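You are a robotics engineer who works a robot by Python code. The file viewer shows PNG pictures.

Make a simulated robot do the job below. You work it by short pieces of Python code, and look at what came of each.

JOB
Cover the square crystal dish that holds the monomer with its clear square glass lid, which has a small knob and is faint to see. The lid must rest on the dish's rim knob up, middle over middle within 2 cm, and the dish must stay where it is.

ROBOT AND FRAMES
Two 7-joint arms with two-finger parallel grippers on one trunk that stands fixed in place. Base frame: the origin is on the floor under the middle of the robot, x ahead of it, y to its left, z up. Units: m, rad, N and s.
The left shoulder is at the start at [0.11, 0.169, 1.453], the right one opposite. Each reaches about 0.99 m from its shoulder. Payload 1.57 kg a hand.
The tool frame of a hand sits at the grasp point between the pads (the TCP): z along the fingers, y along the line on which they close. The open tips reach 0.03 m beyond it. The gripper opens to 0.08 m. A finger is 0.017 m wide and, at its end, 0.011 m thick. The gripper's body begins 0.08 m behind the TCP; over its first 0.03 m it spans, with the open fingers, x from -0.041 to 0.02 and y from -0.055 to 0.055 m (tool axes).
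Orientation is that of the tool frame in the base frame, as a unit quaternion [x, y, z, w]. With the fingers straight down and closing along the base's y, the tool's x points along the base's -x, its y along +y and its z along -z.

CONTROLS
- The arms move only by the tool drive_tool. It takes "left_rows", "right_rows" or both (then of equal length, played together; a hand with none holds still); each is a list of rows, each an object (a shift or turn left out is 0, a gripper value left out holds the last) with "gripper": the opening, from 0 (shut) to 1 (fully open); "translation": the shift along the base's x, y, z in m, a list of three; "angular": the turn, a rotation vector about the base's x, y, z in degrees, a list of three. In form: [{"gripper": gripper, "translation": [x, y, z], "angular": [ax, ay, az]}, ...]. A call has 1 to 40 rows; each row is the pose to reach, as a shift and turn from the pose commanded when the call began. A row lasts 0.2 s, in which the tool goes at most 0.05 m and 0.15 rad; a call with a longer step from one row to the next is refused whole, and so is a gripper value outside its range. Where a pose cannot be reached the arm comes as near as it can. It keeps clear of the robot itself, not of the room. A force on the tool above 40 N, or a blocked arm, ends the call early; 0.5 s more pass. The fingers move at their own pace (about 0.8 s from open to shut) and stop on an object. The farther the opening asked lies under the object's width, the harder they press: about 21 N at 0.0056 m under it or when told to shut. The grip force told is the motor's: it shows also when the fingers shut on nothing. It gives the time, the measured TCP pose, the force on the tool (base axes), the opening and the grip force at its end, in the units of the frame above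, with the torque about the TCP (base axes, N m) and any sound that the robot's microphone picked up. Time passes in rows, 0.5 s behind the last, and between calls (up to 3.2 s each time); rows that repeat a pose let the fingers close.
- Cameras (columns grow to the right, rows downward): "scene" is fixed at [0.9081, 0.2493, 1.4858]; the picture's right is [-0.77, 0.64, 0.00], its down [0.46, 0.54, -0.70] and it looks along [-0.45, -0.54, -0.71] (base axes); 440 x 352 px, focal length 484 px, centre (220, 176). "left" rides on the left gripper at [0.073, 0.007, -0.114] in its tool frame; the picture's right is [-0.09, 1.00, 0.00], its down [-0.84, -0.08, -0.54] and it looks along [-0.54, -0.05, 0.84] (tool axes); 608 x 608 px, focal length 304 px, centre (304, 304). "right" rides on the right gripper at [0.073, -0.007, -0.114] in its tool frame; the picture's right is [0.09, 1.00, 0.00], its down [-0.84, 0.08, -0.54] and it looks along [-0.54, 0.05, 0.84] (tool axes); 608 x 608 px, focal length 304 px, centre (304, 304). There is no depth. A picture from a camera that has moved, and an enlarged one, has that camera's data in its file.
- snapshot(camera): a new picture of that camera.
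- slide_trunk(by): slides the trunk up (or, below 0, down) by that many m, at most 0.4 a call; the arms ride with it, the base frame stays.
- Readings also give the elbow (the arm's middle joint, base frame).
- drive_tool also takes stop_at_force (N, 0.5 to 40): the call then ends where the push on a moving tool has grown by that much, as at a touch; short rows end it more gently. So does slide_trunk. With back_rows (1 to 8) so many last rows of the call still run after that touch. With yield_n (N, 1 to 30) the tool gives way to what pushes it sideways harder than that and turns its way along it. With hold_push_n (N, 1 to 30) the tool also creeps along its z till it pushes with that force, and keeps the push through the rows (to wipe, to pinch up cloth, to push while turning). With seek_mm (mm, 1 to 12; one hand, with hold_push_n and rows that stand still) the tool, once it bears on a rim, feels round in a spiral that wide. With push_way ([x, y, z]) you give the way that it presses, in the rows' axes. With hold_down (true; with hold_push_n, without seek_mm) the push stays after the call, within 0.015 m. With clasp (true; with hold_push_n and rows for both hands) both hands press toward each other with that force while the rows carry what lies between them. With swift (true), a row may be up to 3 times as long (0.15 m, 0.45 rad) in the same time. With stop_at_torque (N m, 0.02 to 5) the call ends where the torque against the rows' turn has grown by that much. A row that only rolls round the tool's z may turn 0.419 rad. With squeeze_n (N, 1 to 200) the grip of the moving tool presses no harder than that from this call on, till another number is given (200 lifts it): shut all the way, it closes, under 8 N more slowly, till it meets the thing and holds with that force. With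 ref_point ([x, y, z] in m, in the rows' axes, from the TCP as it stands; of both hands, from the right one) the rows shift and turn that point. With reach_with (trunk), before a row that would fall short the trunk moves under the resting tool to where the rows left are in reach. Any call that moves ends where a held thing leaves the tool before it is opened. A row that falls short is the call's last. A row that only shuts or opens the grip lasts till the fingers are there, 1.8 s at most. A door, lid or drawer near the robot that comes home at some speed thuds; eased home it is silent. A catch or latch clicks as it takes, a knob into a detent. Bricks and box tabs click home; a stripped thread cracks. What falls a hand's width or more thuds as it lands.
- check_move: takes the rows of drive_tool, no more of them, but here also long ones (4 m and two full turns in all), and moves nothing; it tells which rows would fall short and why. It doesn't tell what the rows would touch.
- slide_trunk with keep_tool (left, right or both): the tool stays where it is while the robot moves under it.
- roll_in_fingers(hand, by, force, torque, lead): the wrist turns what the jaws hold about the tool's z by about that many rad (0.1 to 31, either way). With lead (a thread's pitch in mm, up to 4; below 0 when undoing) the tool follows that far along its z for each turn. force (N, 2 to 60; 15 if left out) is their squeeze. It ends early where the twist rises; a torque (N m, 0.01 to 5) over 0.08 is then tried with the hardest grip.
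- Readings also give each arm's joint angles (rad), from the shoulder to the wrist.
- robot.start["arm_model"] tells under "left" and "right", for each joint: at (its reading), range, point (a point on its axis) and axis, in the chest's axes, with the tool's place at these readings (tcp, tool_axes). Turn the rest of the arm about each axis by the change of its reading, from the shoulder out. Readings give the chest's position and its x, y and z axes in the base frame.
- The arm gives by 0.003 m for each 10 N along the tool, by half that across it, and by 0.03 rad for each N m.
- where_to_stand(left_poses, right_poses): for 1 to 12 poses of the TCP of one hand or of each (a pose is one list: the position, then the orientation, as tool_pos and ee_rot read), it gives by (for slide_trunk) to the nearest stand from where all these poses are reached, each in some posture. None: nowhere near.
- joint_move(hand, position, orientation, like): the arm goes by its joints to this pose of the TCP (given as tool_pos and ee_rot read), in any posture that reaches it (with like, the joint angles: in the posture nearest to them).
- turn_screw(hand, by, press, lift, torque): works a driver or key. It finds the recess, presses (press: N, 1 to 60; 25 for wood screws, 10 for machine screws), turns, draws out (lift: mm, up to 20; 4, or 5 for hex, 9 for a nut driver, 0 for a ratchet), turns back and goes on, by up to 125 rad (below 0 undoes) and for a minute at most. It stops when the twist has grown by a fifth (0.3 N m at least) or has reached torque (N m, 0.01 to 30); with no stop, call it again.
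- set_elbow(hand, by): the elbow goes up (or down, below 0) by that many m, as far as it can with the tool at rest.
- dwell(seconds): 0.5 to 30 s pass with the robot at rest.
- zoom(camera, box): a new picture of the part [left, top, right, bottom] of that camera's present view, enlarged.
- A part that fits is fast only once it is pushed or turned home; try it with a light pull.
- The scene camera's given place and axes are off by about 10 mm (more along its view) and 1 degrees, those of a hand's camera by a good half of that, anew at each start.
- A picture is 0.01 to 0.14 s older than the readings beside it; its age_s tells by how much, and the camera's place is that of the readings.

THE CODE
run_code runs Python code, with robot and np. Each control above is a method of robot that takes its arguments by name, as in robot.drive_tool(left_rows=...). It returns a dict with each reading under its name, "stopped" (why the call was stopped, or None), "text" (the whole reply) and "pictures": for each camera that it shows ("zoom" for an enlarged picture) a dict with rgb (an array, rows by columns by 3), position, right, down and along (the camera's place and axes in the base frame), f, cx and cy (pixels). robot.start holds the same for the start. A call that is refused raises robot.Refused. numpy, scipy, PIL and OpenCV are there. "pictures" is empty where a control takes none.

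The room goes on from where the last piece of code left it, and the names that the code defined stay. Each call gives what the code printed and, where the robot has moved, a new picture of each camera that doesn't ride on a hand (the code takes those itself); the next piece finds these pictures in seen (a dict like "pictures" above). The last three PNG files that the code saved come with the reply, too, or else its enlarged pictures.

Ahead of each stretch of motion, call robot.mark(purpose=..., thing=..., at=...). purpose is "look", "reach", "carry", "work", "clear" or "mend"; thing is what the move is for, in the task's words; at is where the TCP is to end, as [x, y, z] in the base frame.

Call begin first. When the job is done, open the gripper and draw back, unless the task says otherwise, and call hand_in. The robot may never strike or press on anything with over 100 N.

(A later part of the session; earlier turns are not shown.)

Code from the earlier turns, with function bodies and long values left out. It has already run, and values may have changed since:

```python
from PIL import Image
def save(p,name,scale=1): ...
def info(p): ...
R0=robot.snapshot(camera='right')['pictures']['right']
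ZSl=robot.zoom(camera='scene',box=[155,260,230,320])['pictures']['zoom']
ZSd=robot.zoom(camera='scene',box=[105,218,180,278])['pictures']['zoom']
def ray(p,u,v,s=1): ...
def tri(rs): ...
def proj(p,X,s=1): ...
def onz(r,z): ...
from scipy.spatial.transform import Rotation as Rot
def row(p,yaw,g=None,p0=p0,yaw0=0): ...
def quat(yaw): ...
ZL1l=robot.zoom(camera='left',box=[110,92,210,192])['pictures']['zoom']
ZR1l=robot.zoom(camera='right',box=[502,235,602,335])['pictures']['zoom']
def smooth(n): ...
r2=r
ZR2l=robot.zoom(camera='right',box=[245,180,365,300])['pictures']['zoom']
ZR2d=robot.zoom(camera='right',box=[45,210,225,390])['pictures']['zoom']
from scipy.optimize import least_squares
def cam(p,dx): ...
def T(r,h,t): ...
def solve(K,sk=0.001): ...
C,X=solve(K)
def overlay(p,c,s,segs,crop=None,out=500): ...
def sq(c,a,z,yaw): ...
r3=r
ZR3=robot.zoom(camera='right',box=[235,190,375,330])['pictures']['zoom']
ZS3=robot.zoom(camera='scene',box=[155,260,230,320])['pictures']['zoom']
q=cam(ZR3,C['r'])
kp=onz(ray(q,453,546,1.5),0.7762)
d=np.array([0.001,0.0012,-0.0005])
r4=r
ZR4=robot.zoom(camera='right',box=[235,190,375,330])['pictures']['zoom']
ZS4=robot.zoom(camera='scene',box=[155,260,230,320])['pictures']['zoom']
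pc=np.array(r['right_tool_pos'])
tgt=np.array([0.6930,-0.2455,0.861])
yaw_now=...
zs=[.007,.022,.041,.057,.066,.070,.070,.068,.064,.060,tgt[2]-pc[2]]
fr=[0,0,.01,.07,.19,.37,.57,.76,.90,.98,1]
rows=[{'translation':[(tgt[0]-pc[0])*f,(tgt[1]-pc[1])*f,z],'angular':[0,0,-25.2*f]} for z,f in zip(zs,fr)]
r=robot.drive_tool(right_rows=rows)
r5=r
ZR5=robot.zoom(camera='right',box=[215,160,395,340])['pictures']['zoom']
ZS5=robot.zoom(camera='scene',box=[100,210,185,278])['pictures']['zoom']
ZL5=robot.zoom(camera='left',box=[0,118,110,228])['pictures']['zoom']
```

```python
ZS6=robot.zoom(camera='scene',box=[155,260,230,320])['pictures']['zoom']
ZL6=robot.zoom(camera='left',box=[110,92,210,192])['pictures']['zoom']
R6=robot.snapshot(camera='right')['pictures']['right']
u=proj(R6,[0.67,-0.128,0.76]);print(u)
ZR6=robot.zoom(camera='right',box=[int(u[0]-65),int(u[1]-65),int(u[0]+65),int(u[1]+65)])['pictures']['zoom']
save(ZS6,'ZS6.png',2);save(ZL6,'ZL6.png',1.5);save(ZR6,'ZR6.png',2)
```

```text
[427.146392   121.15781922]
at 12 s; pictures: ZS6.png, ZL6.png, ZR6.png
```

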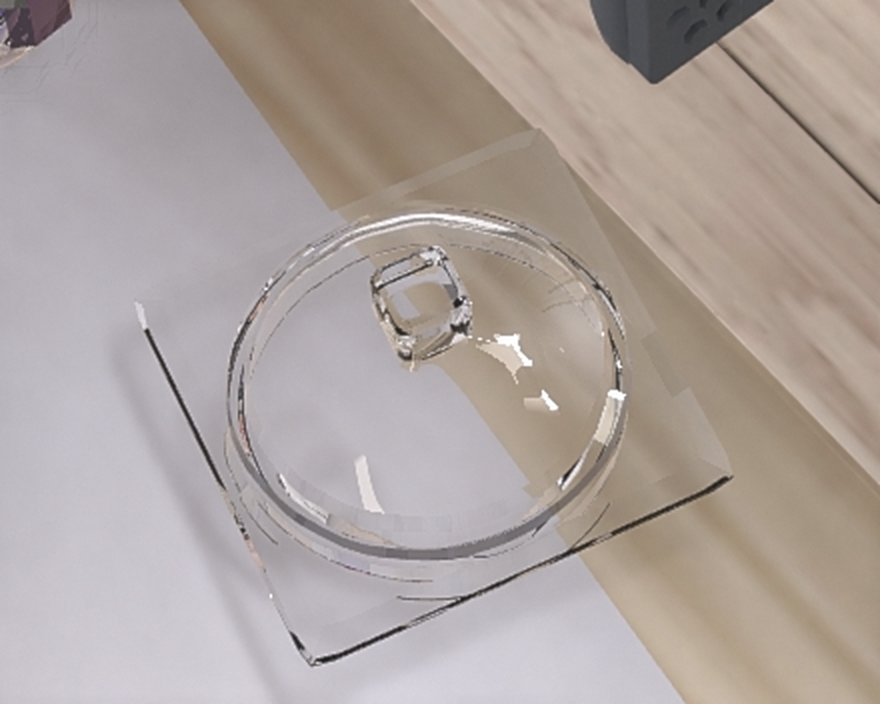

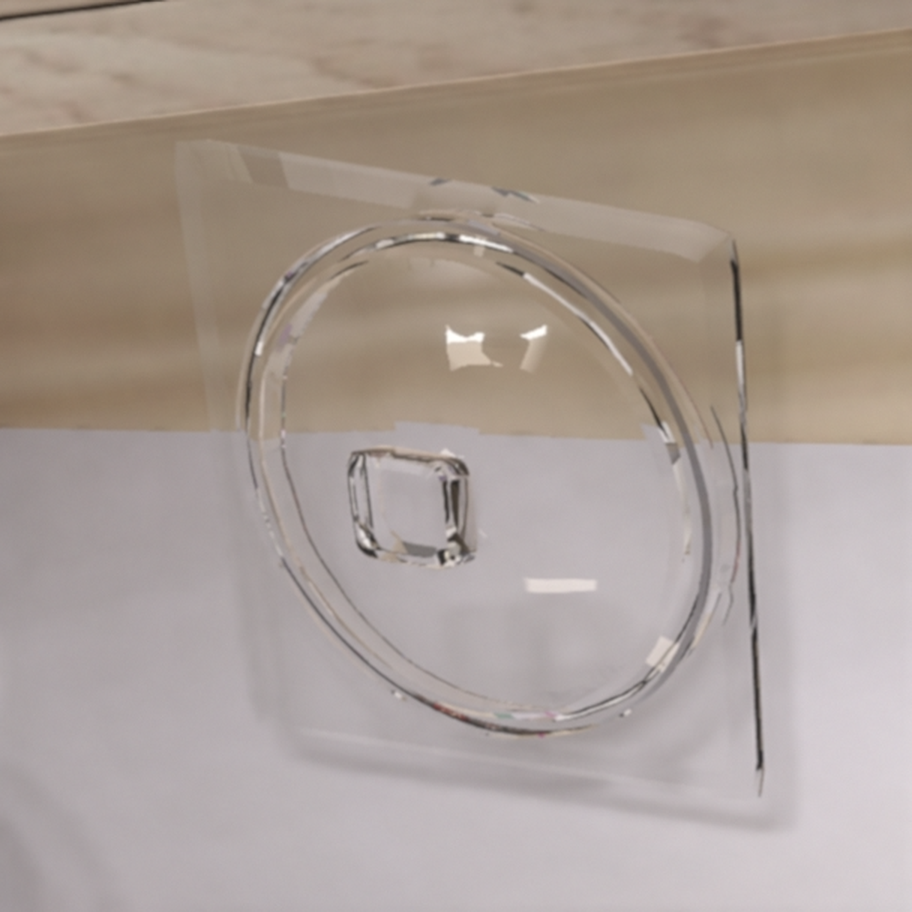

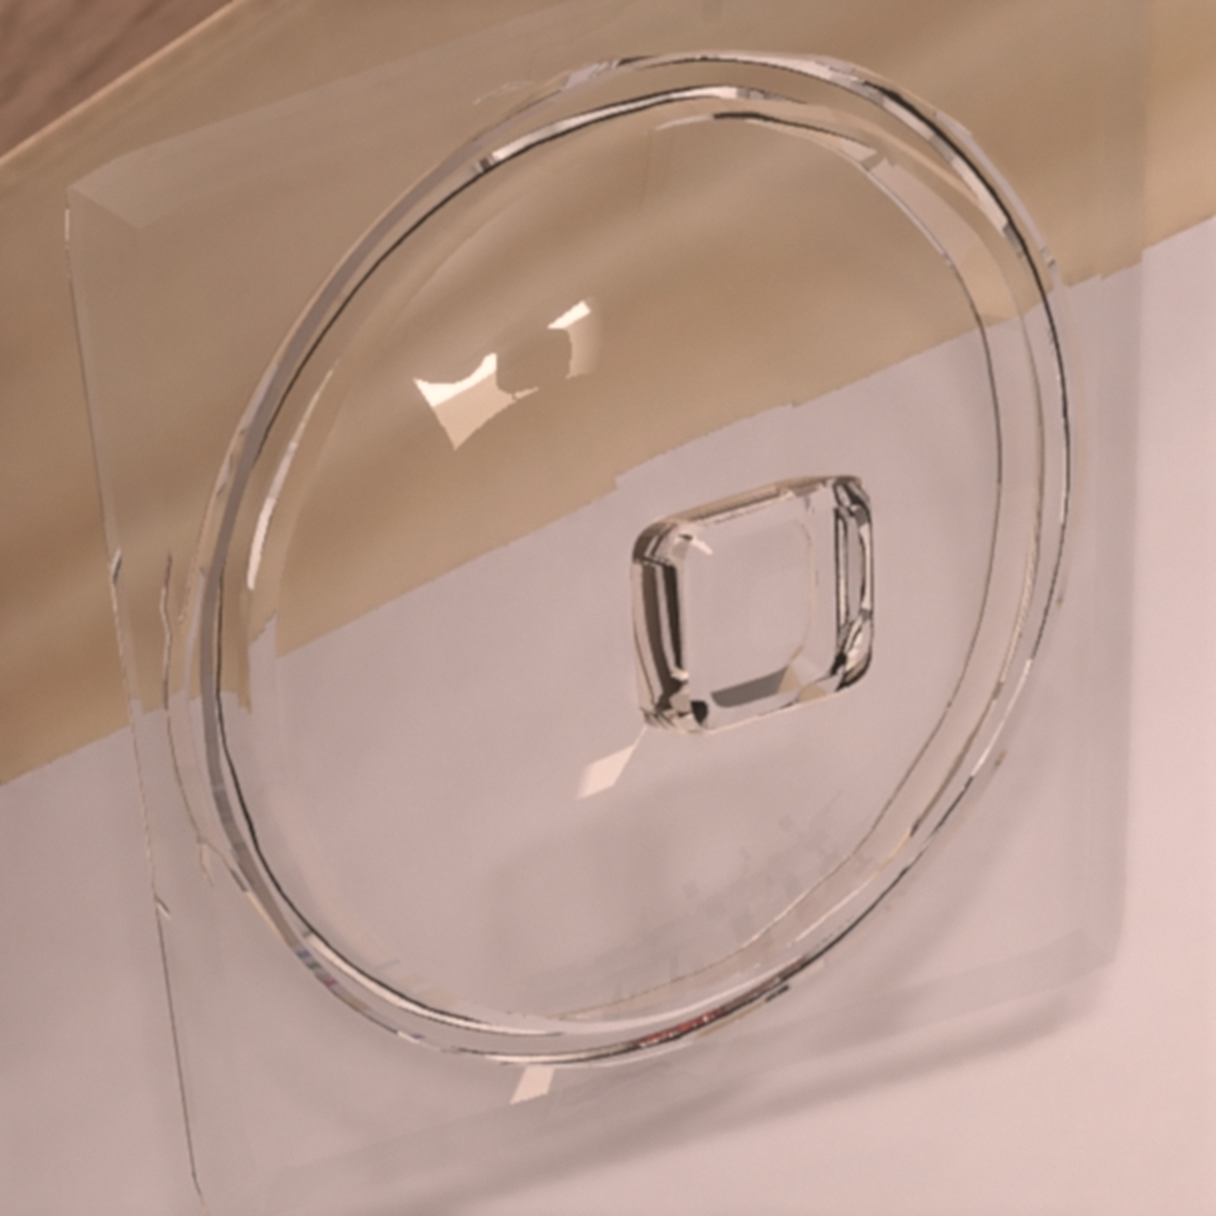

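```python
rs=[ray(cam(ZS6,C['s']),421,303,2),ray(cam(ZL6,C['l']),413,508,1.5),ray(cam(ZR6,C['r']),752,605,2)]
print(tri(rs));print([onz(a,0.7762).round(4) for a in rs])
print('before',[onz(a,0.7762).round(4) for a in (ray(cam(ZSl,C['s']),428,273,2),ray(cam(ZL1l,C['l']),379,482,1.5),ray(cam(ZR2l,C['r']),621,754,2),ray(cam(ZR3,C['r']),453,546,1.5),ray(cam(ZR4,C['r']),436,535,1.5))])
P=[onz(ray(cam(ZS6,C['s']),*q,2),0.754) for q in ((135,300),(313,664),(733,477),(538,128))]
print(np.round(P,4),np.mean(P,0));D=np.diff(P,axis=0);print(np.degrees(np.arctan2(D[:,1],D[:,0])))
P=[onz(ray(cam(ZSl,C['s']),*q,2),0.754) for q in ((143,270),(318,633),(738,450),(545,103))]
print(np.mean(P,0));D=np.diff(P,axis=0);print(np.degrees(np.arctan2(D[:,1],D[:,0])))
# dish from the view straight above it
q=cam(ZR5,C['r'])
P=np.array([onz(ray(q,*a,2),0.7872) for a in ((133,877),(87,833),(108,228),(892,360))]);print(P.round(4))
def yawof(r): return Rot.from_matrix(Rot.from_quat(r['right_ee_rot']).as_matrix()@Rot.from_quat([0,1,0,0]).as_matrix().T).as_rotvec(degrees=True)
print(yawof(r))
a=Image.fromarray(ZR4['rgb']).crop((200,250,390,440)).resize((760,760),Image.LANCZOS)
b=Image.fromarray(ZR1l['rgb']).crop((295,275,485,465)).resize((760,760),Image.LANCZOS)
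im=Image.new('RGB',(1520,760));im.paste(a,(0,0));im.paste(b,(760,0));im.save('k.png')
```

```text
(array([ 0.67364429, -0.1238986 ,  0.77623533]), [0.0006209159640968834, 0.0007878531220320391, 0.00033096973695948386])
[array([ 0.6734, -0.1246,  0.7762]), array([ 0.6734, -0.1231,  0.7762]), array([ 0.6739, -0.1241,  0.7762])]
before [array([ 0.6696, -0.1279,  0.7762]), array([ 0.6698, -0.1265,  0.7762]), array([ 0.6701, -0.1284,  0.7762]), array([ 0.6694, -0.1281,  0.7762]), array([ 0.6691, -0.1278,  0.7762])]
[[ 0.6983 -0.1645  0.754 ]
 [ 0.7135 -0.0994  0.754 ]
 [ 0.6489 -0.0839  0.754 ]
 [ 0.6336 -0.1493  0.754 ]] [ 0.67359168 -0.12425902  0.754     ]
[  76.8650926   166.42379268 -103.2163292 ]
[ 0.67000233 -0.12742994  0.754     ]
[  76.4620013   166.00350224 -103.43396569]
[[ 0.7016 -0.2921  0.7872]
 [ 0.6947 -0.2931  0.7872]
 [ 0.6451 -0.2532  0.7872]
 [ 0.6917 -0.1958  0.7872]]
[  0.46550555   0.11637639 -34.91291597]
at 12 s; pictures: k.png
```

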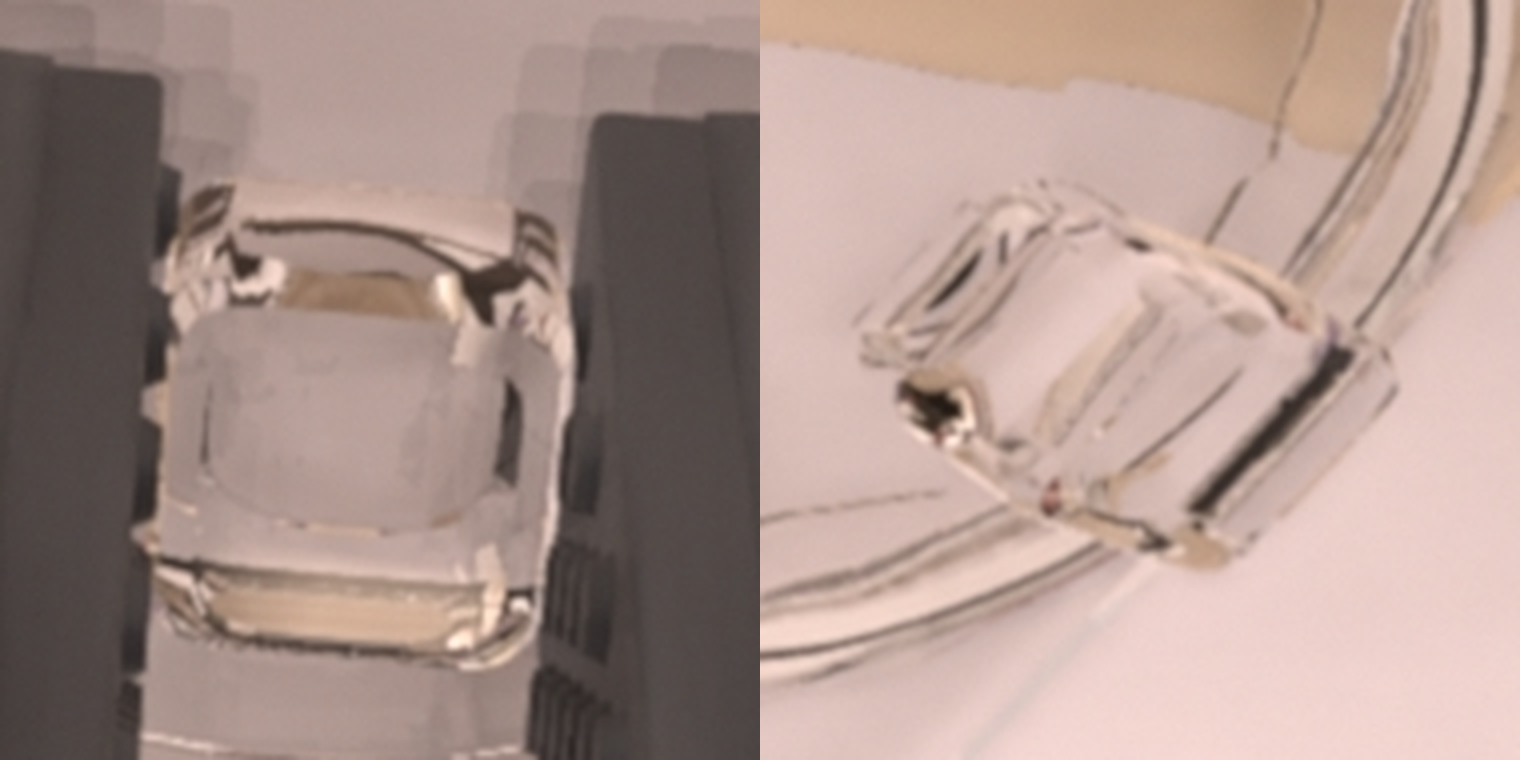

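```python
pc=np.array(r['right_tool_pos']); tgt=np.array([0.6742,-0.1240,0.8028]); ya=yawof(r)
rel=(Rot.from_euler('z',-13.2,degrees=True)*Rot.from_rotvec(ya,degrees=True).inv()).as_rotvec(degrees=True)
fr=[.06,.22,.45,.68,.86,.96,1,1,1,1,1]
zf=[0,.02,.07,.16,.29,.45,.62,.77,.89,.97,1]
rows=[{'translation':((tgt-pc)*np.array([f,f,z])).tolist(),'angular':(rel*f).tolist(),'gripper':0.34} for f,z in zip(fr,zf)]
print(robot.check_move(right_rows=rows)['text'])
robot.mark(purpose='mend',thing='knob of the glass lid',at=tgt.tolist())
r=robot.drive_tool(right_rows=rows,squeeze_n=200);print(r['text'])
r7=r
ZR7=robot.zoom(camera='right',box=[235,190,375,330])['pictures']['zoom']
ZS7=robot.zoom(camera='scene',box=[155,260,230,320])['pictures']['zoom']
save(ZR7,'ZR7.png',1.5);save(ZS7,'ZS7.png',2)
```

```text
every row is in reach
t: 14.7
left_tool_pos: [0.7143, 0.0388, 1.0489]
left_ee_rot: [-0.001, 1.0, 0.0, -0.001]
left_wrist_force: [0.8, 0.2, 0.8]
left_wrist_torque: [-0.01, 0.0, 0.02]
left_width: 0.0801
left_grip_force: 0.0
left_joint angles: [-0.169, 0.613, -0.03, 0.012, 0.016, -0.63, 0.232]
left_elbow: [0.5182, 0.0846, 1.2934]
right_tool_pos: [0.6748, -0.1239, 0.8042]
right_ee_rot: [0.117, 0.993, 0.001, -0.002]
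right_wrist_force: [-0.4, -0.4, 0.5]
right_wrist_torque: [0.01, 0.01, -0.01]
right_width: 0.0269
right_grip_force: 0.0
right_joint angles: [0.515, 0.44, -0.393, 0.017, -0.178, -0.487, 0.506]
right_elbow: [0.4917, -0.1735, 1.1165]
right joints allow a turn about the tool's z of: [2.618, -3.491]
trunk travel left (down, up): [-0.667, 0.223]
chest position: [0.0036, -0.0007, 1.2671]
chest axes: [[1.0, 0.0, -0.0037], [0.0, 1.0, 0.0004], [0.0037, -0.0004, 1.0]]
at 15 s; pictures: scene, ZR7.png, ZS7.png
```

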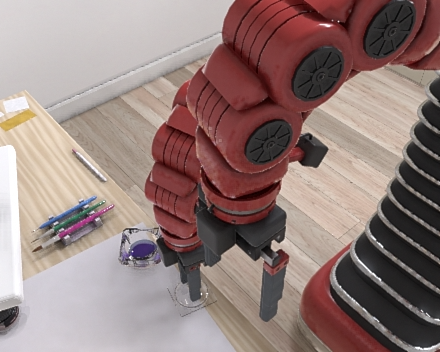

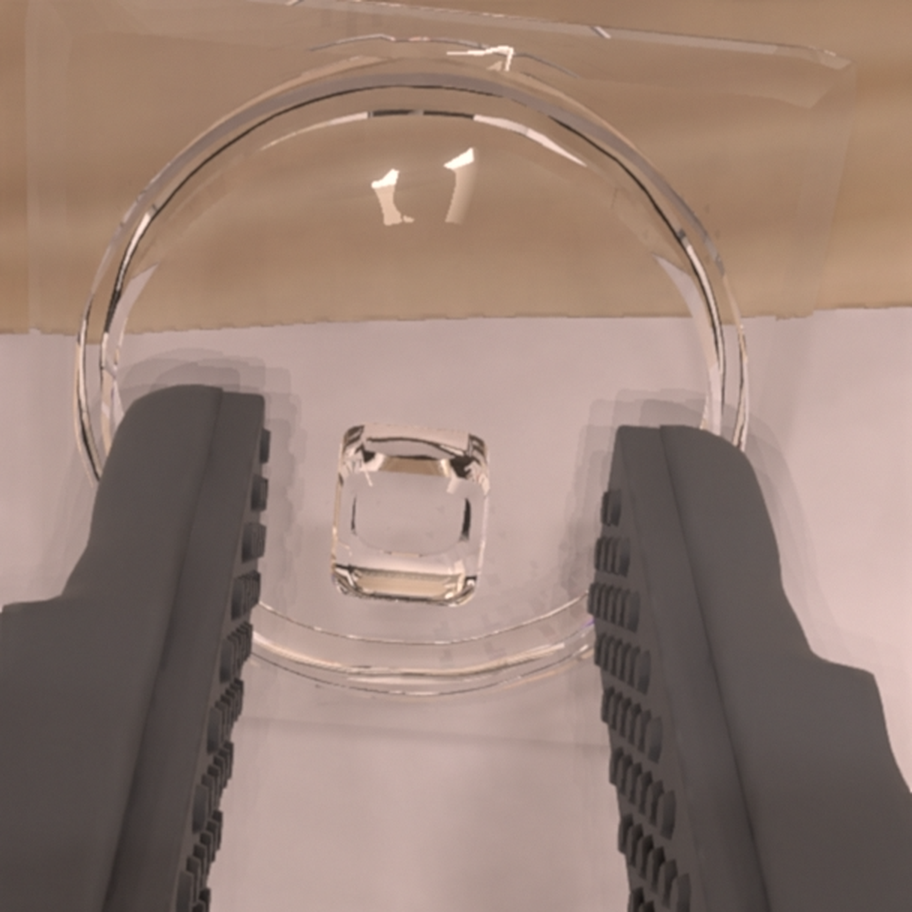

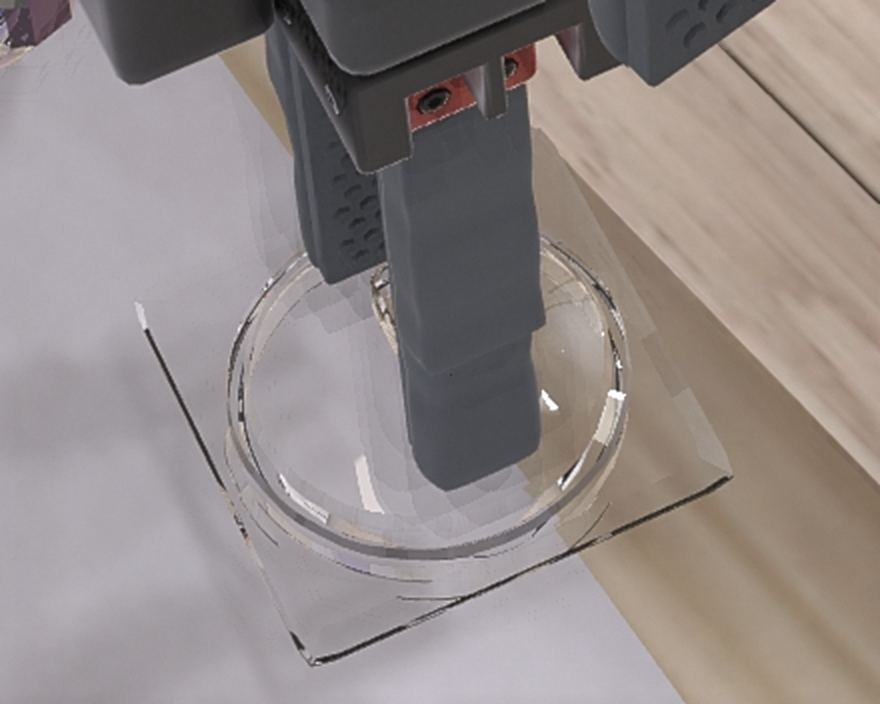

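```python
for nm,rr,zs,zr,sp,kp in (('r3',r3,ZS3,ZR3,(340,241),(453,546)),('r4',r4,ZS4,ZR4,(360,294),(436,535)),('r7',r7,ZS7,ZR7,(329,284),(410,514))):
    P=T(rr,'right',[-0.008,-rr['right_width']/2,0.03])
    k=onz(ray(cam(zr,C['r']),*kp,1.5),0.7762)
    kt=Rot.from_quat(rr['right_ee_rot']).inv().apply(k-np.array(rr['right_tool_pos']))
    print(nm,'pred',proj(cam(zs,C['s']),P,2).round(1),'seen',sp,'knob',k.round(4),'in tool',kt.round(4),'scene corner',P.round(4),onz(ray(cam(zs,C['s']),*sp,2),P[2]).round(4))
```

```text
r3 pred [342.8 236.9] seen (340, 241) knob [ 0.6694 -0.1281  0.7762] in tool [0.0001 0.0006 0.0259] scene corner [ 0.6741 -0.1431  0.7721] [ 0.6748 -0.1428  0.7721]
r4 pred [358.9 281.3] seen (360, 294) knob [ 0.6691 -0.1278  0.7762] in tool [ 0.0015 -0.0005  0.0265] scene corner [ 0.677  -0.1352  0.7727] [ 0.6781 -0.1334  0.7727]
r7 pred [330.7 268.9] seen (329, 284) knob [ 0.6752 -0.1254  0.7762] in tool [-0.0009 -0.0014  0.028 ] scene corner [ 0.6793 -0.1388  0.7741] [ 0.6811 -0.1369  0.7741]
at 15 s; pictures: none, as the robot has not moved
```

```python
def camT(p):
    B=np.array([p['right'],p['down'],p['along']]).T;u,_,vt=np.linalg.svd(B);M=np.eye(4);M[:3,:3]=u@vt;M[:3,3]=p['position'];return M
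def toolT(r):
    M=np.eye(4);M[:3,:3]=Rot.from_quat(r['right_ee_rot']).as_matrix();M[:3,3]=r['right_tool_pos'];return M
for nm,rr,p in (('0',robot.start,R0),('2',r2,ZR2l),('3',r3,ZR3),('4',r4,ZR4),('5',r5,ZR5),('7',r7,ZR7)):
    M=np.linalg.inv(toolT(rr))@camT(p);print(nm,M[:3,3].round(4),Rot.from_matrix(M[:3,:3]).as_rotvec().round(4))
TC=np.linalg.inv(toolT(robot.start))@camT(R0)
s=robot.zoom(camera='right',box=[235,190,375,330]);print(s['text']);ZR8=s['pictures']['zoom']
def tcp_from(p):
    M=camT(p)@np.linalg.inv(TC);return M[:3,3],Rot.from_matrix(M[:3,:3]@Rot.from_quat([0,1,0,0]).as_matrix().T).as_rotvec(degrees=True)
for p in (ZR3,ZR4,ZR7,ZR8):print(np.round(tcp_from(p),4).tolist())
save(ZR8,'ZR8.png',1.5)
```

```text
0 [ 0.0731 -0.0061 -0.1143] [-0.4648 -0.4213  1.435 ]
2 [ 0.0724 -0.0075 -0.1145] [-0.4604 -0.4208  1.4352]
3 [ 0.0748 -0.0079 -0.1149] [-0.4643 -0.4227  1.4356]
4 [ 0.0751 -0.0076 -0.1134] [-0.4647 -0.423   1.4337]
5 [ 0.0727 -0.0054 -0.115 ] [-0.4633 -0.4209  1.4339]
7 [ 0.0721 -0.0063 -0.1143] [-0.4637 -0.4233  1.4326]
4.34 times; it has an f, cx and cy of its own
[[0.6672, -0.1302, 0.8027], [-0.0587, -0.0247, -13.6121]]
[[0.6686, -0.1288, 0.8019], [0.0297, 0.1674, -13.6258]]
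[[0.6757, -0.1245, 0.8043], [-0.0341, 0.1926, -13.3478]]
[[0.6757, -0.1245, 0.8043], [-0.0341, 0.1926, -13.3478]]
at 15 s; pictures: ZR8.png
```

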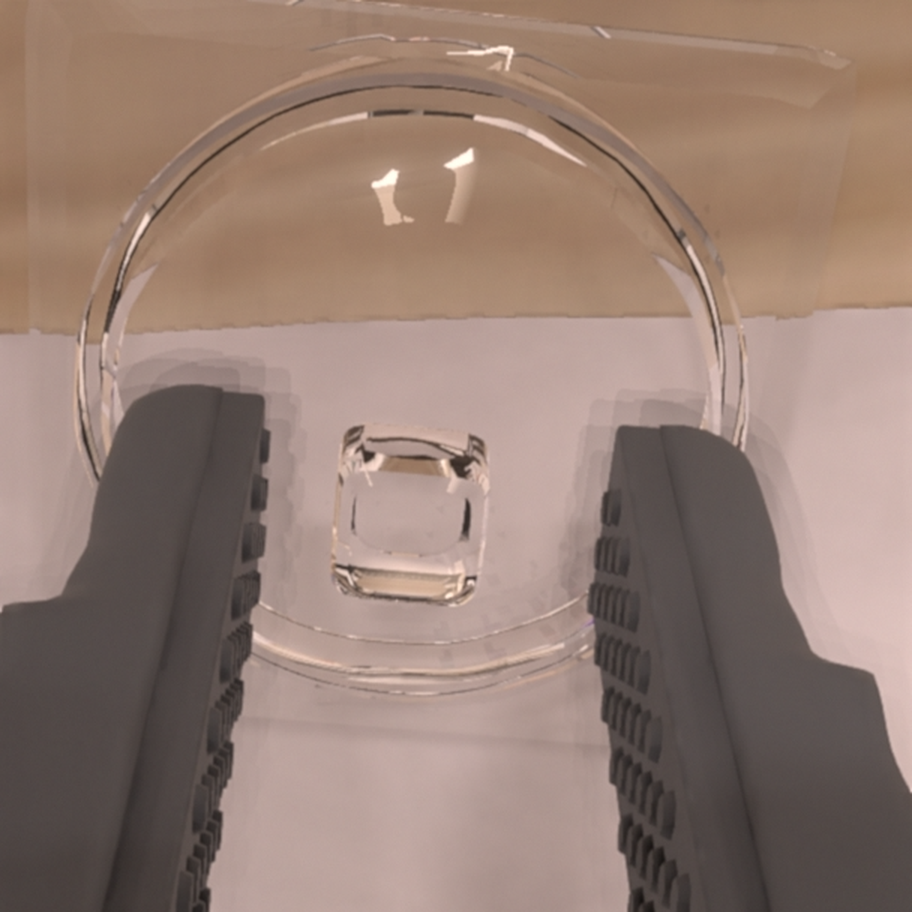

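```python
d=np.array([0.0001,-0.0021,-0.0014]);pc=np.array(r['right_tool_pos'])
robot.mark(purpose='mend',thing='knob of the glass lid',at=(pc+d).tolist())
r=robot.drive_tool(right_rows=[{'translation':d.tolist(),'gripper':0.22}]+[{'translation':d.tolist(),'gripper':0.0}]*3)
def brief(r): print({k:v for k,v in r.items() if (k.startswith('right') and 'joint' not in k and 'elbow' not in k) or k in('t','stopped') or 'sound' in k})
brief(r);r8=r
ZR8=robot.zoom(camera='right',box=[235,190,375,330])['pictures']['zoom'];save(ZR8,'ZR8.png',1.5)
if 0.007<r['right_width']<0.014 and r['right_mean force'][2]<2.2:
    robot.mark(purpose='carry',thing='clear square glass lid',at=(pc+d+[0,0,0.015]).tolist())
    r=robot.drive_tool(right_rows=[{'translation':[0,0,z],'gripper':0.0} for z in (.002,.006,.011,.015)]);brief(r);r9=r
    ZR9=robot.zoom(camera='right',box=[235,190,375,330])['pictures']['zoom'];save(ZR9,'ZR9.png',1.5)
ZS9=robot.zoom(camera='scene',box=[155,260,230,320])['pictures']['zoom'];save(ZS9,'ZS9.png',2)
```

```text
{'stopped': None, 't': 15.7, 'right_tool_pos': [0.6764, -0.1242, 0.8016], 'right_ee_rot': [0.115, 0.993, -0.001, 0.0], 'right_wrist_force': [-0.5, 0.4, 2.0], 'right_mean force': [0.02, 0.49, 0.89], 'right_wrist_torque': [-0.03, 0.02, -0.01], 'right_width': 0.0113, 'right_grip_force': 20.5}
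{'stopped': None, 't': 16.9, 'right_tool_pos': [0.6738, -0.1254, 0.8163], 'right_ee_rot': [0.115, 0.993, -0.001, -0.001], 'right_wrist_force': [0.1, 0.7, -1.0], 'right_wrist_torque': [0.06, -0.01, 0.01], 'right_width': 0.0113, 'right_grip_force': 20.7}
at 17 s; pictures: scene, ZR8.png, ZR9.png, ZS9.png
```

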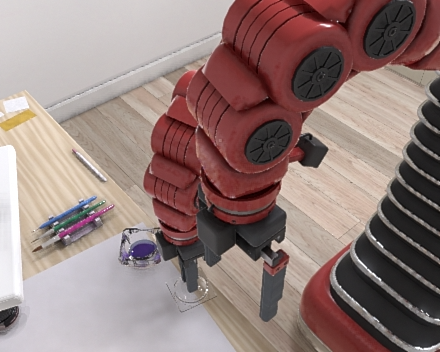

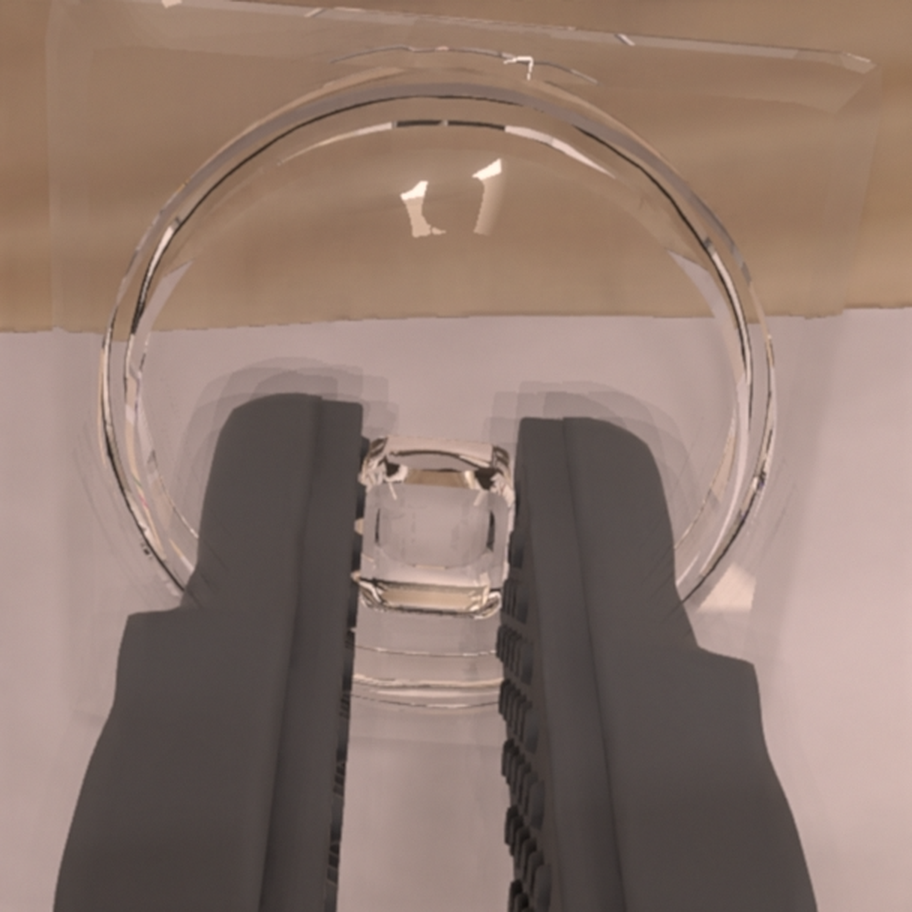

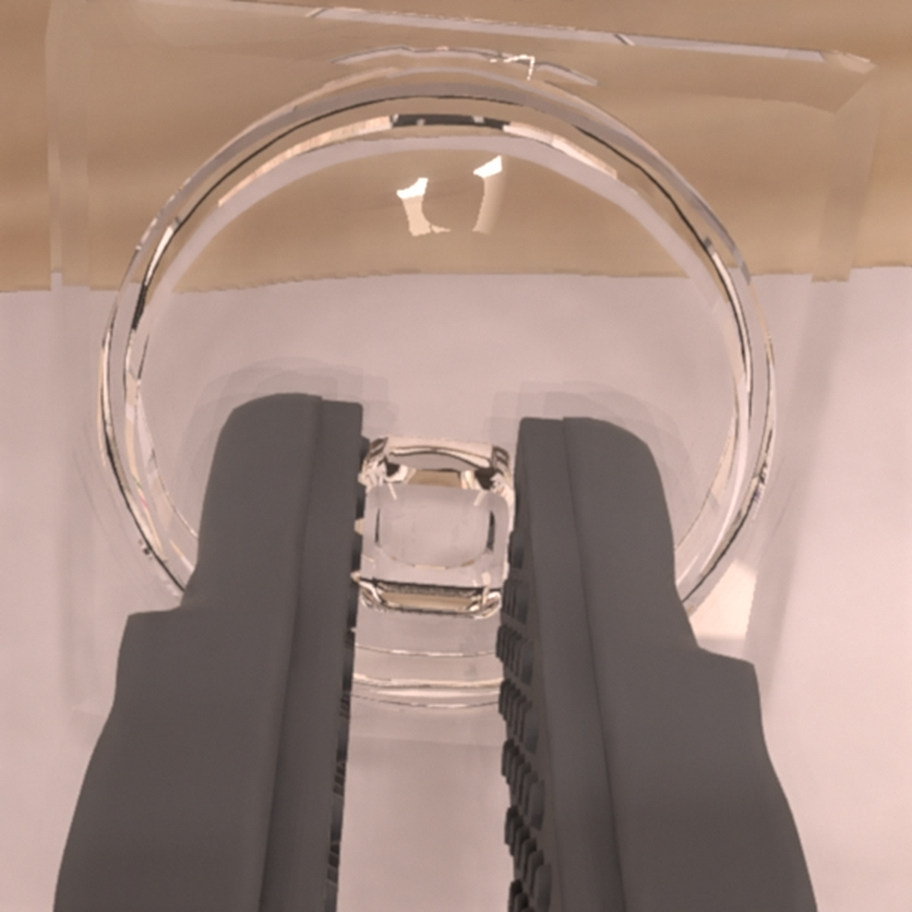

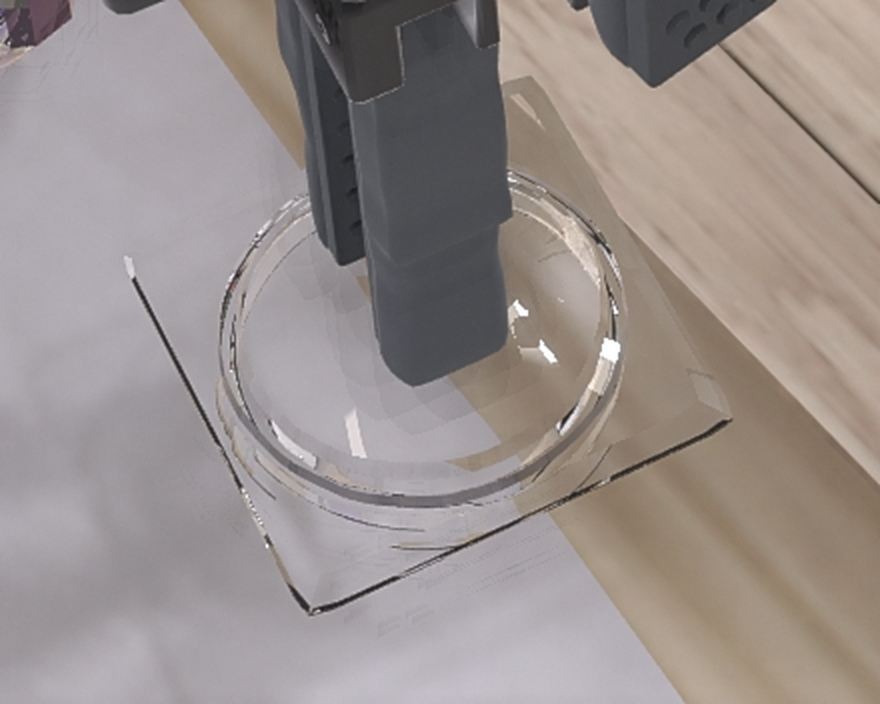

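```python
q=cam(ZS9,C['s']);P=[onz(ray(q,*a,2),0.754+0.0143) for a in ((124,254),(310,614),(731,421),(531,75))];lc=np.mean(P,0);print(lc)
pc=np.array([0.6745,-0.1248,0.8168]); tgt=np.array([0.6932,-0.2452,0.859])
zs=[.004,.013,.025,.036,.044,.048,.050,.050,.049,.047,.045,.043,tgt[2]-pc[2]]
fr=[0,0,.015,.055,.125,.23,.36,.51,.66,.80,.91,.975,1]
rows=[{'translation':[(tgt[0]-pc[0])*f,(tgt[1]-pc[1])*f,z],'angular':[0,0,-25.4*f],'gripper':0.0} for z,f in zip(zs,fr)]
print(robot.check_move(right_rows=rows)['text'])
robot.mark(purpose='carry',thing='clear square glass lid',at=tgt.tolist())
r=robot.drive_tool(right_rows=rows);brief(r)
r10=r
ZR10=robot.zoom(camera='right',box=[215,160,395,340])['pictures']['zoom']
ZS10=robot.zoom(camera='scene',box=[100,210,185,278])['pictures']['zoom']
ZL10=robot.zoom(camera='left',box=[0,118,110,228])['pictures']['zoom']
save(ZR10,'ZR10.png',2);save(ZS10,'ZS10.png',3);save(ZL10,'ZL10.png',1.5)
```

```text
[ 0.67371861 -0.12419046  0.7683    ]
every row is in reach
{'stopped': None, 't': 20.2, 'right_tool_pos': [0.6943, -0.2464, 0.8583], 'right_ee_rot': [0.332, 0.943, 0.0, -0.003], 'right_wrist_force': [0.1, 0.6, -0.3], 'right_wrist_torque': [0.02, 0.01, 0.01], 'right_width': 0.0113, 'right_grip_force': 20.8}
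at 20 s; pictures: scene, ZR10.png, ZS10.png, ZL10.png
```

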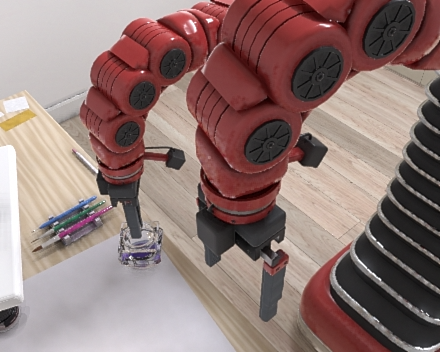

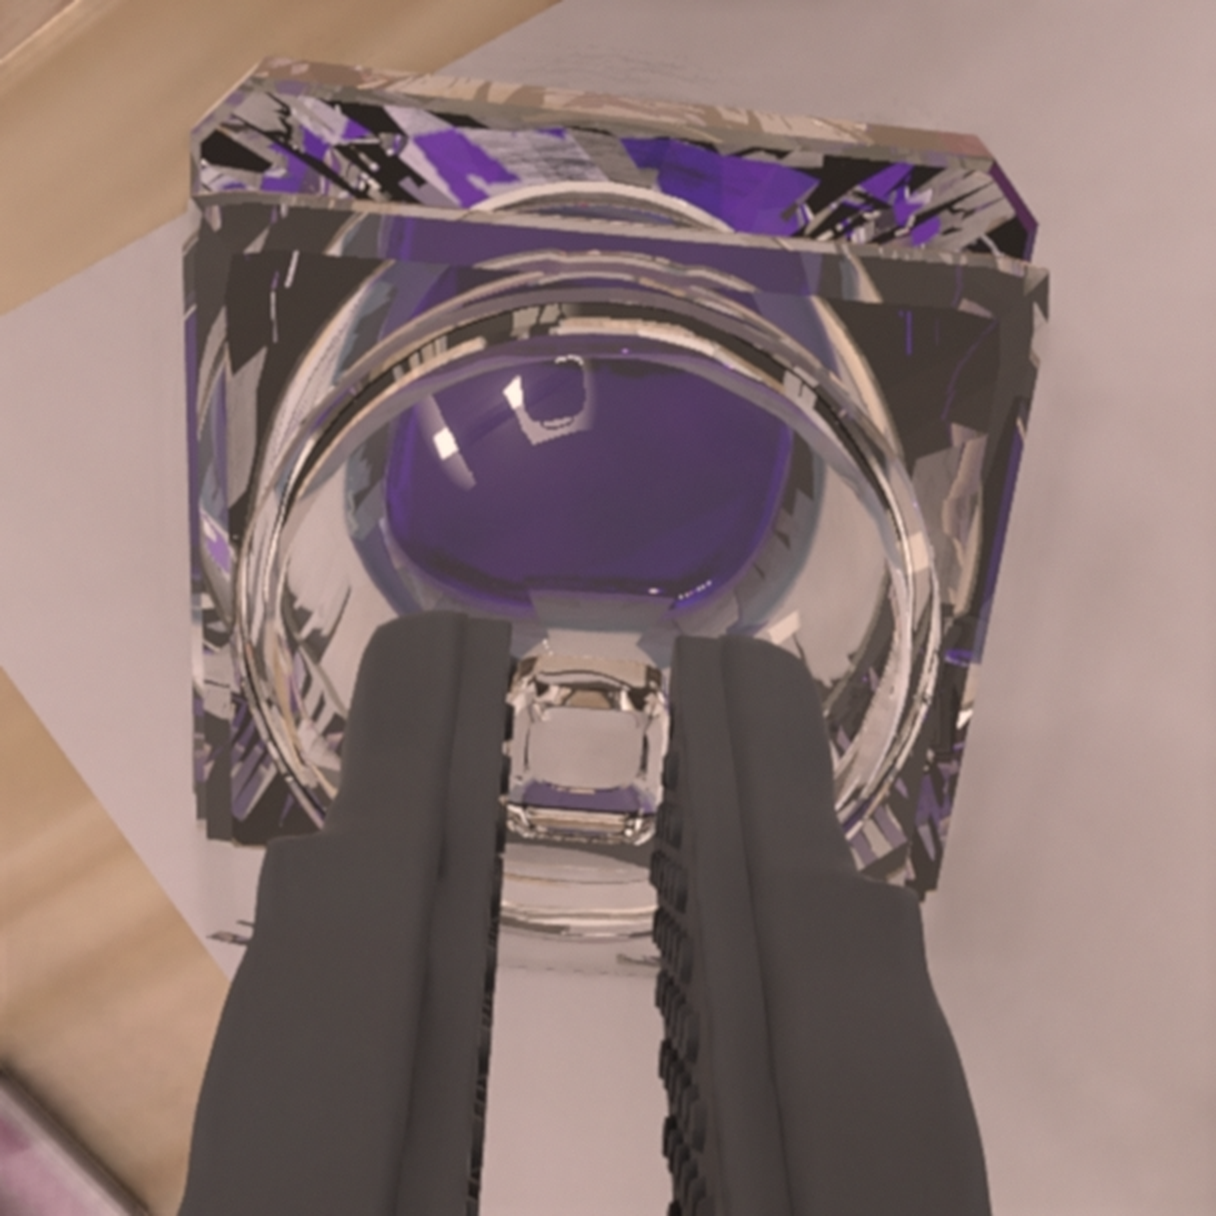

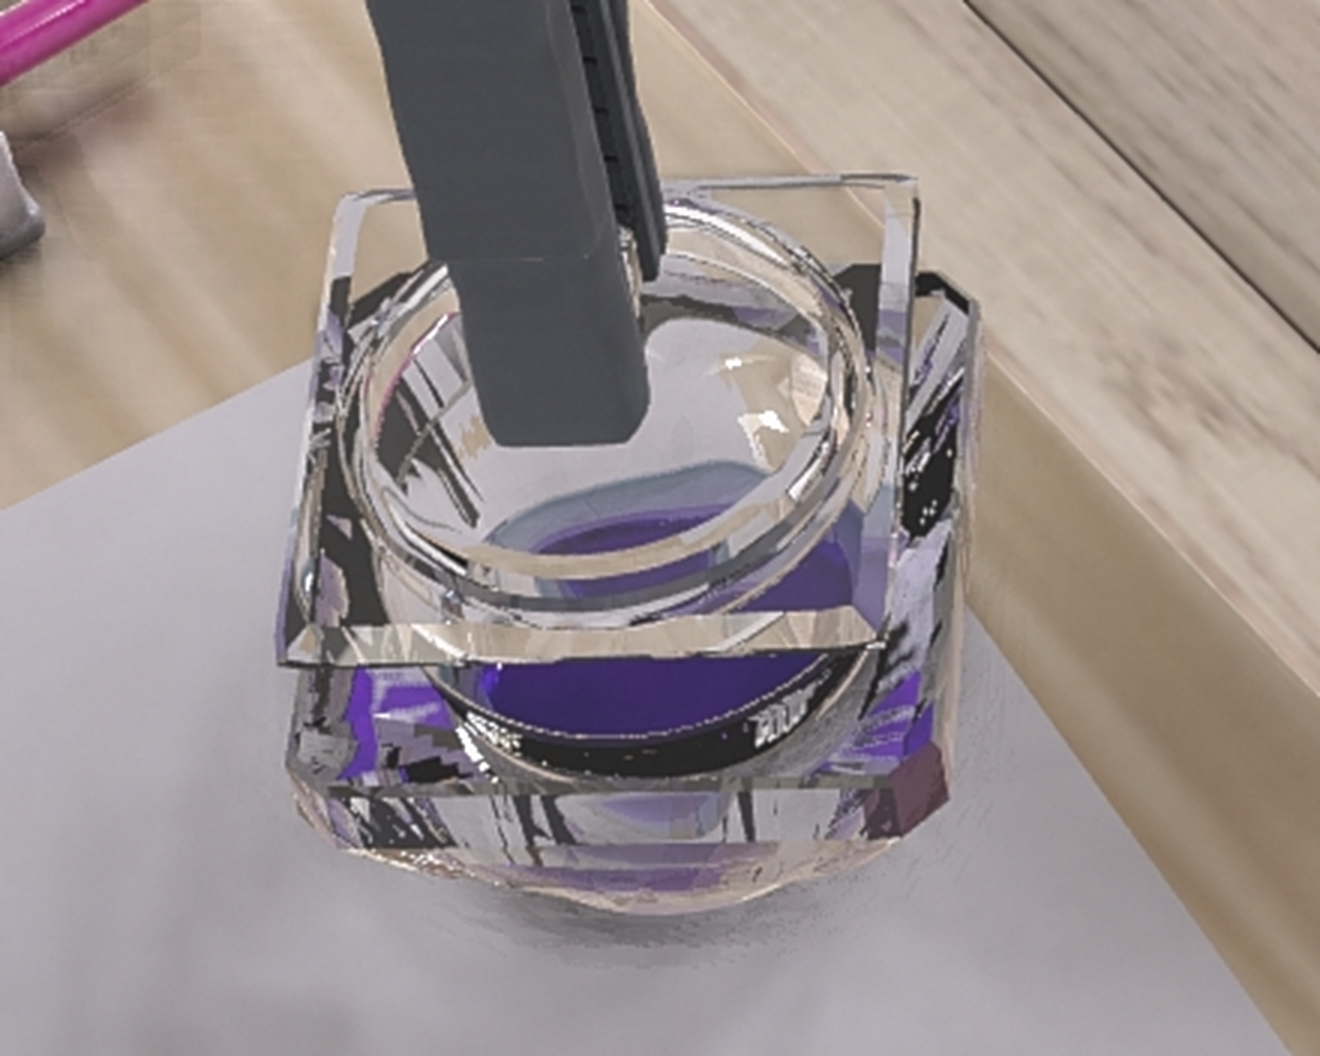

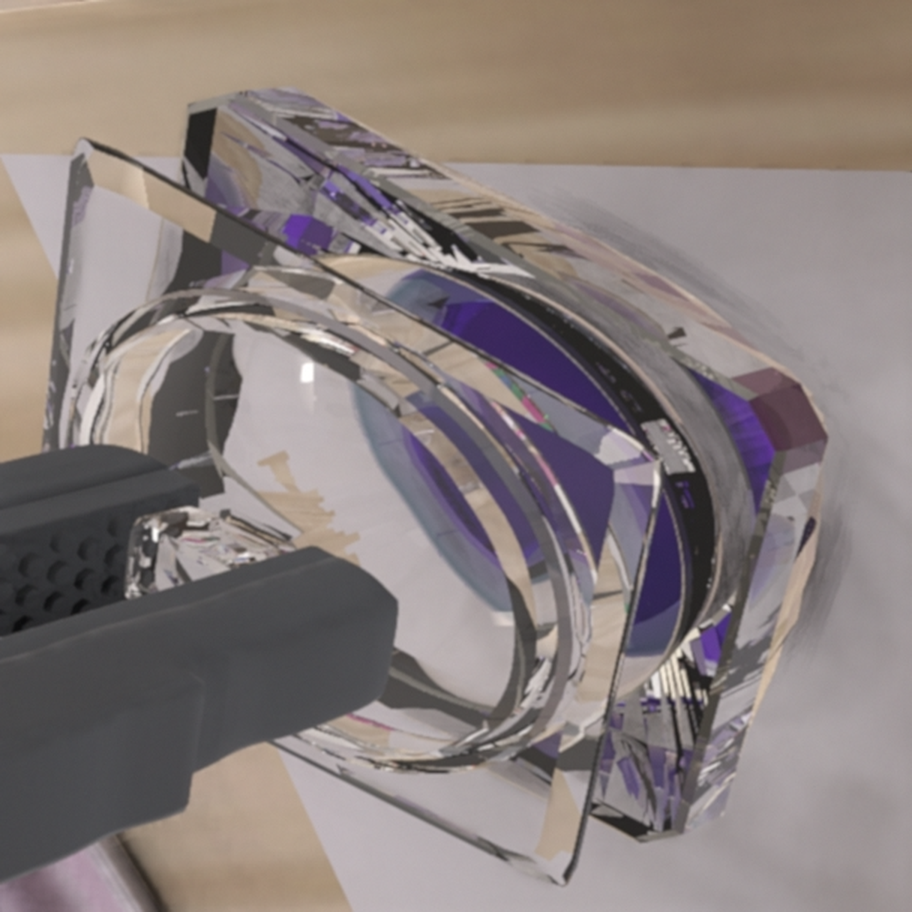

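```python
qs,ql,qr=cam(ZS10,C['s']),cam(ZL10,C['l']),cam(ZR10,C['r'])
# lid corners
A=tri([ray(qs,918,176,3),ray(ql,82,138,1.5),ray(qr,190,197,2)]);B=tri([ray(qs,886,648,3),ray(ql,662,457,1.5),ray(qr,1050,270,2)]);Cc=tri([ray(qs,277,665,3),ray(ql,567,885,1.5)])
for a in (A,B,Cc):print(a[0].round(4),np.round(a[1],4))
lidc=(A[0]+Cc[0])/2;print('lid',lidc)
zl=np.mean([A[0][2],B[0][2],Cc[0][2]])
P=np.array([onz(ray(qs,*a,3),zl) for a in((341,195),(918,176),(886,648),(277,665))]);print('scene lid',P.mean(0));D=np.diff(P,axis=0);print(np.degrees(np.arctan2(D[:,1],D[:,0])))
# dish: rim circle fitted in the unobstructed pictures
def circ(p,c,s,pts,z):
    P=np.array([onz(ray(cam(p,C[c]),*a,s),z) for a in pts])[:,:2]
    o=least_squares(lambda x:np.linalg.norm(P-x[:2],axis=1)-x[2],[*P.mean(0),0.03]);return o.x.round(4),np.abs(o.fun).max().round(4)
for z in (0.7872,0.789):
    print(z,'scene',circ(ZSd,'s',2,[(440,146),(229,320),(617,290),(400,464),(280,428),(560,412),(300,195),(560,183)],z))
    print(z,'left',circ(ZL5,'l',1.5,[(210,385),(350,256),(500,298),(625,420),(690,590),(560,724),(400,677),(255,295)],z))
    print(z,'right',circ(ZR5,'r',2,[(165,590),(470,317),(760,610),(230,760),(230,410),(690,422),(330,838)],z))
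    print(z,'right2',circ(ZR2d,'r',2,[(372,600),(590,433),(800,487),(975,720),(740,912),(500,825),(900,872),(450,468)],z))
print('dish corners here',[onz(ray(qr,*a,2),0.7872).round(4) for a in((191,130),(1038,224))])
print('lid corners here',[onz(ray(qr,*a,2),zl).round(4) for a in((190,197),(1050,270))])
```

```text
[ 0.6466 -0.2525  0.808 ] [0.0002 0.0002 0.0002]
[ 0.6879 -0.1992  0.8086] [0.0004 0.0003 0.0004]
[ 0.7407 -0.2406  0.8084] [0.0001 0.0001]
lid [ 0.69365296 -0.2465825   0.80820125]
scene lid [ 0.69365712 -0.24648309  0.80834086]
[142.05130312  52.25335272 -38.36164124]
0.7872 scene (array([ 0.6928, -0.246 ,  0.0301]), np.float64(0.0008))
0.7872 left (array([ 0.6929, -0.2439,  0.0301]), np.float64(0.0006))
0.7872 right (array([ 0.6935, -0.2447,  0.0301]), np.float64(0.0002))
0.7872 right2 (array([ 0.6935, -0.246 ,  0.0302]), np.float64(0.0002))
0.789 scene (array([ 0.6934, -0.2447,  0.03  ]), np.float64(0.0008))
0.789 left (array([ 0.6926, -0.2425,  0.03  ]), np.float64(0.0006))
0.789 right (array([ 0.6929, -0.2443,  0.0298]), np.float64(0.0002))
0.789 right2 (array([ 0.6924, -0.2447,  0.0299]), np.float64(0.0002))
dish corners here [array([ 0.644 , -0.2547,  0.7872]), array([ 0.6911, -0.1974,  0.7872])]
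lid corners here [array([ 0.6467, -0.2526,  0.8083]), array([ 0.6884, -0.1993,  0.8083])]
at 20 s; pictures: none, as the robot has not moved
```

```python
pc=np.array(r['right_tool_pos'])
rows=[{'translation':[-0.0005,0.0007,z],'gripper':0.0} for z in (-.004,-.008,-.012,-.0145,-.0165,-.018,-.0195,-.021,-.0225,-.024)]
robot.mark(purpose='carry',thing='clear square glass lid',at=[0.693,-0.2455,0.839])
r=robot.drive_tool(right_rows=rows,stop_at_force=3);brief(r);print(r['text'][-300:])
r11=r
ZR11=robot.zoom(camera='right',box=[215,160,395,340])['pictures']['zoom']
ZS11=robot.zoom(camera='scene',box=[100,210,185,278])['pictures']['zoom']
ZL11=robot.zoom(camera='left',box=[0,118,110,228])['pictures']['zoom']
save(ZR11,'ZR11.png',2);save(ZS11,'ZS11.png',3);save(ZL11,'ZL11.png',1.5)
```

```text
{'stopped': "stopped in row 7 (right hand): the force on the tool changed by as much as was asked; the commanded pose now lies on the row's line, as far along as the tool got", 't': 22.0, 'right_tool_pos': [0.6928, -0.2459, 0.8444], 'right_ee_rot': [0.332, 0.943, 0.0, -0.003], 'right_wrist_force': [0.1, -0.3, 0.0], 'right_wrist_torque': [0.0, 0.0, 0.01], 'right_width': 0.0113, 'right_grip_force': 21.1}
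p): [-0.667, 0.223]
chest position: [0.0037, -0.0011, 1.267]
chest axes: [[1.0, 0.0, -0.0038], [0.0, 1.0, 0.0007], [0.0038, -0.0007, 1.0]]
stopped in row 7 (right hand): the force on the tool changed by as much as was asked; the commanded pose now lies on the row's line, as far along as the tool got
at 22 s; pictures: scene, ZR11.png, ZS11.png, ZL11.png
```

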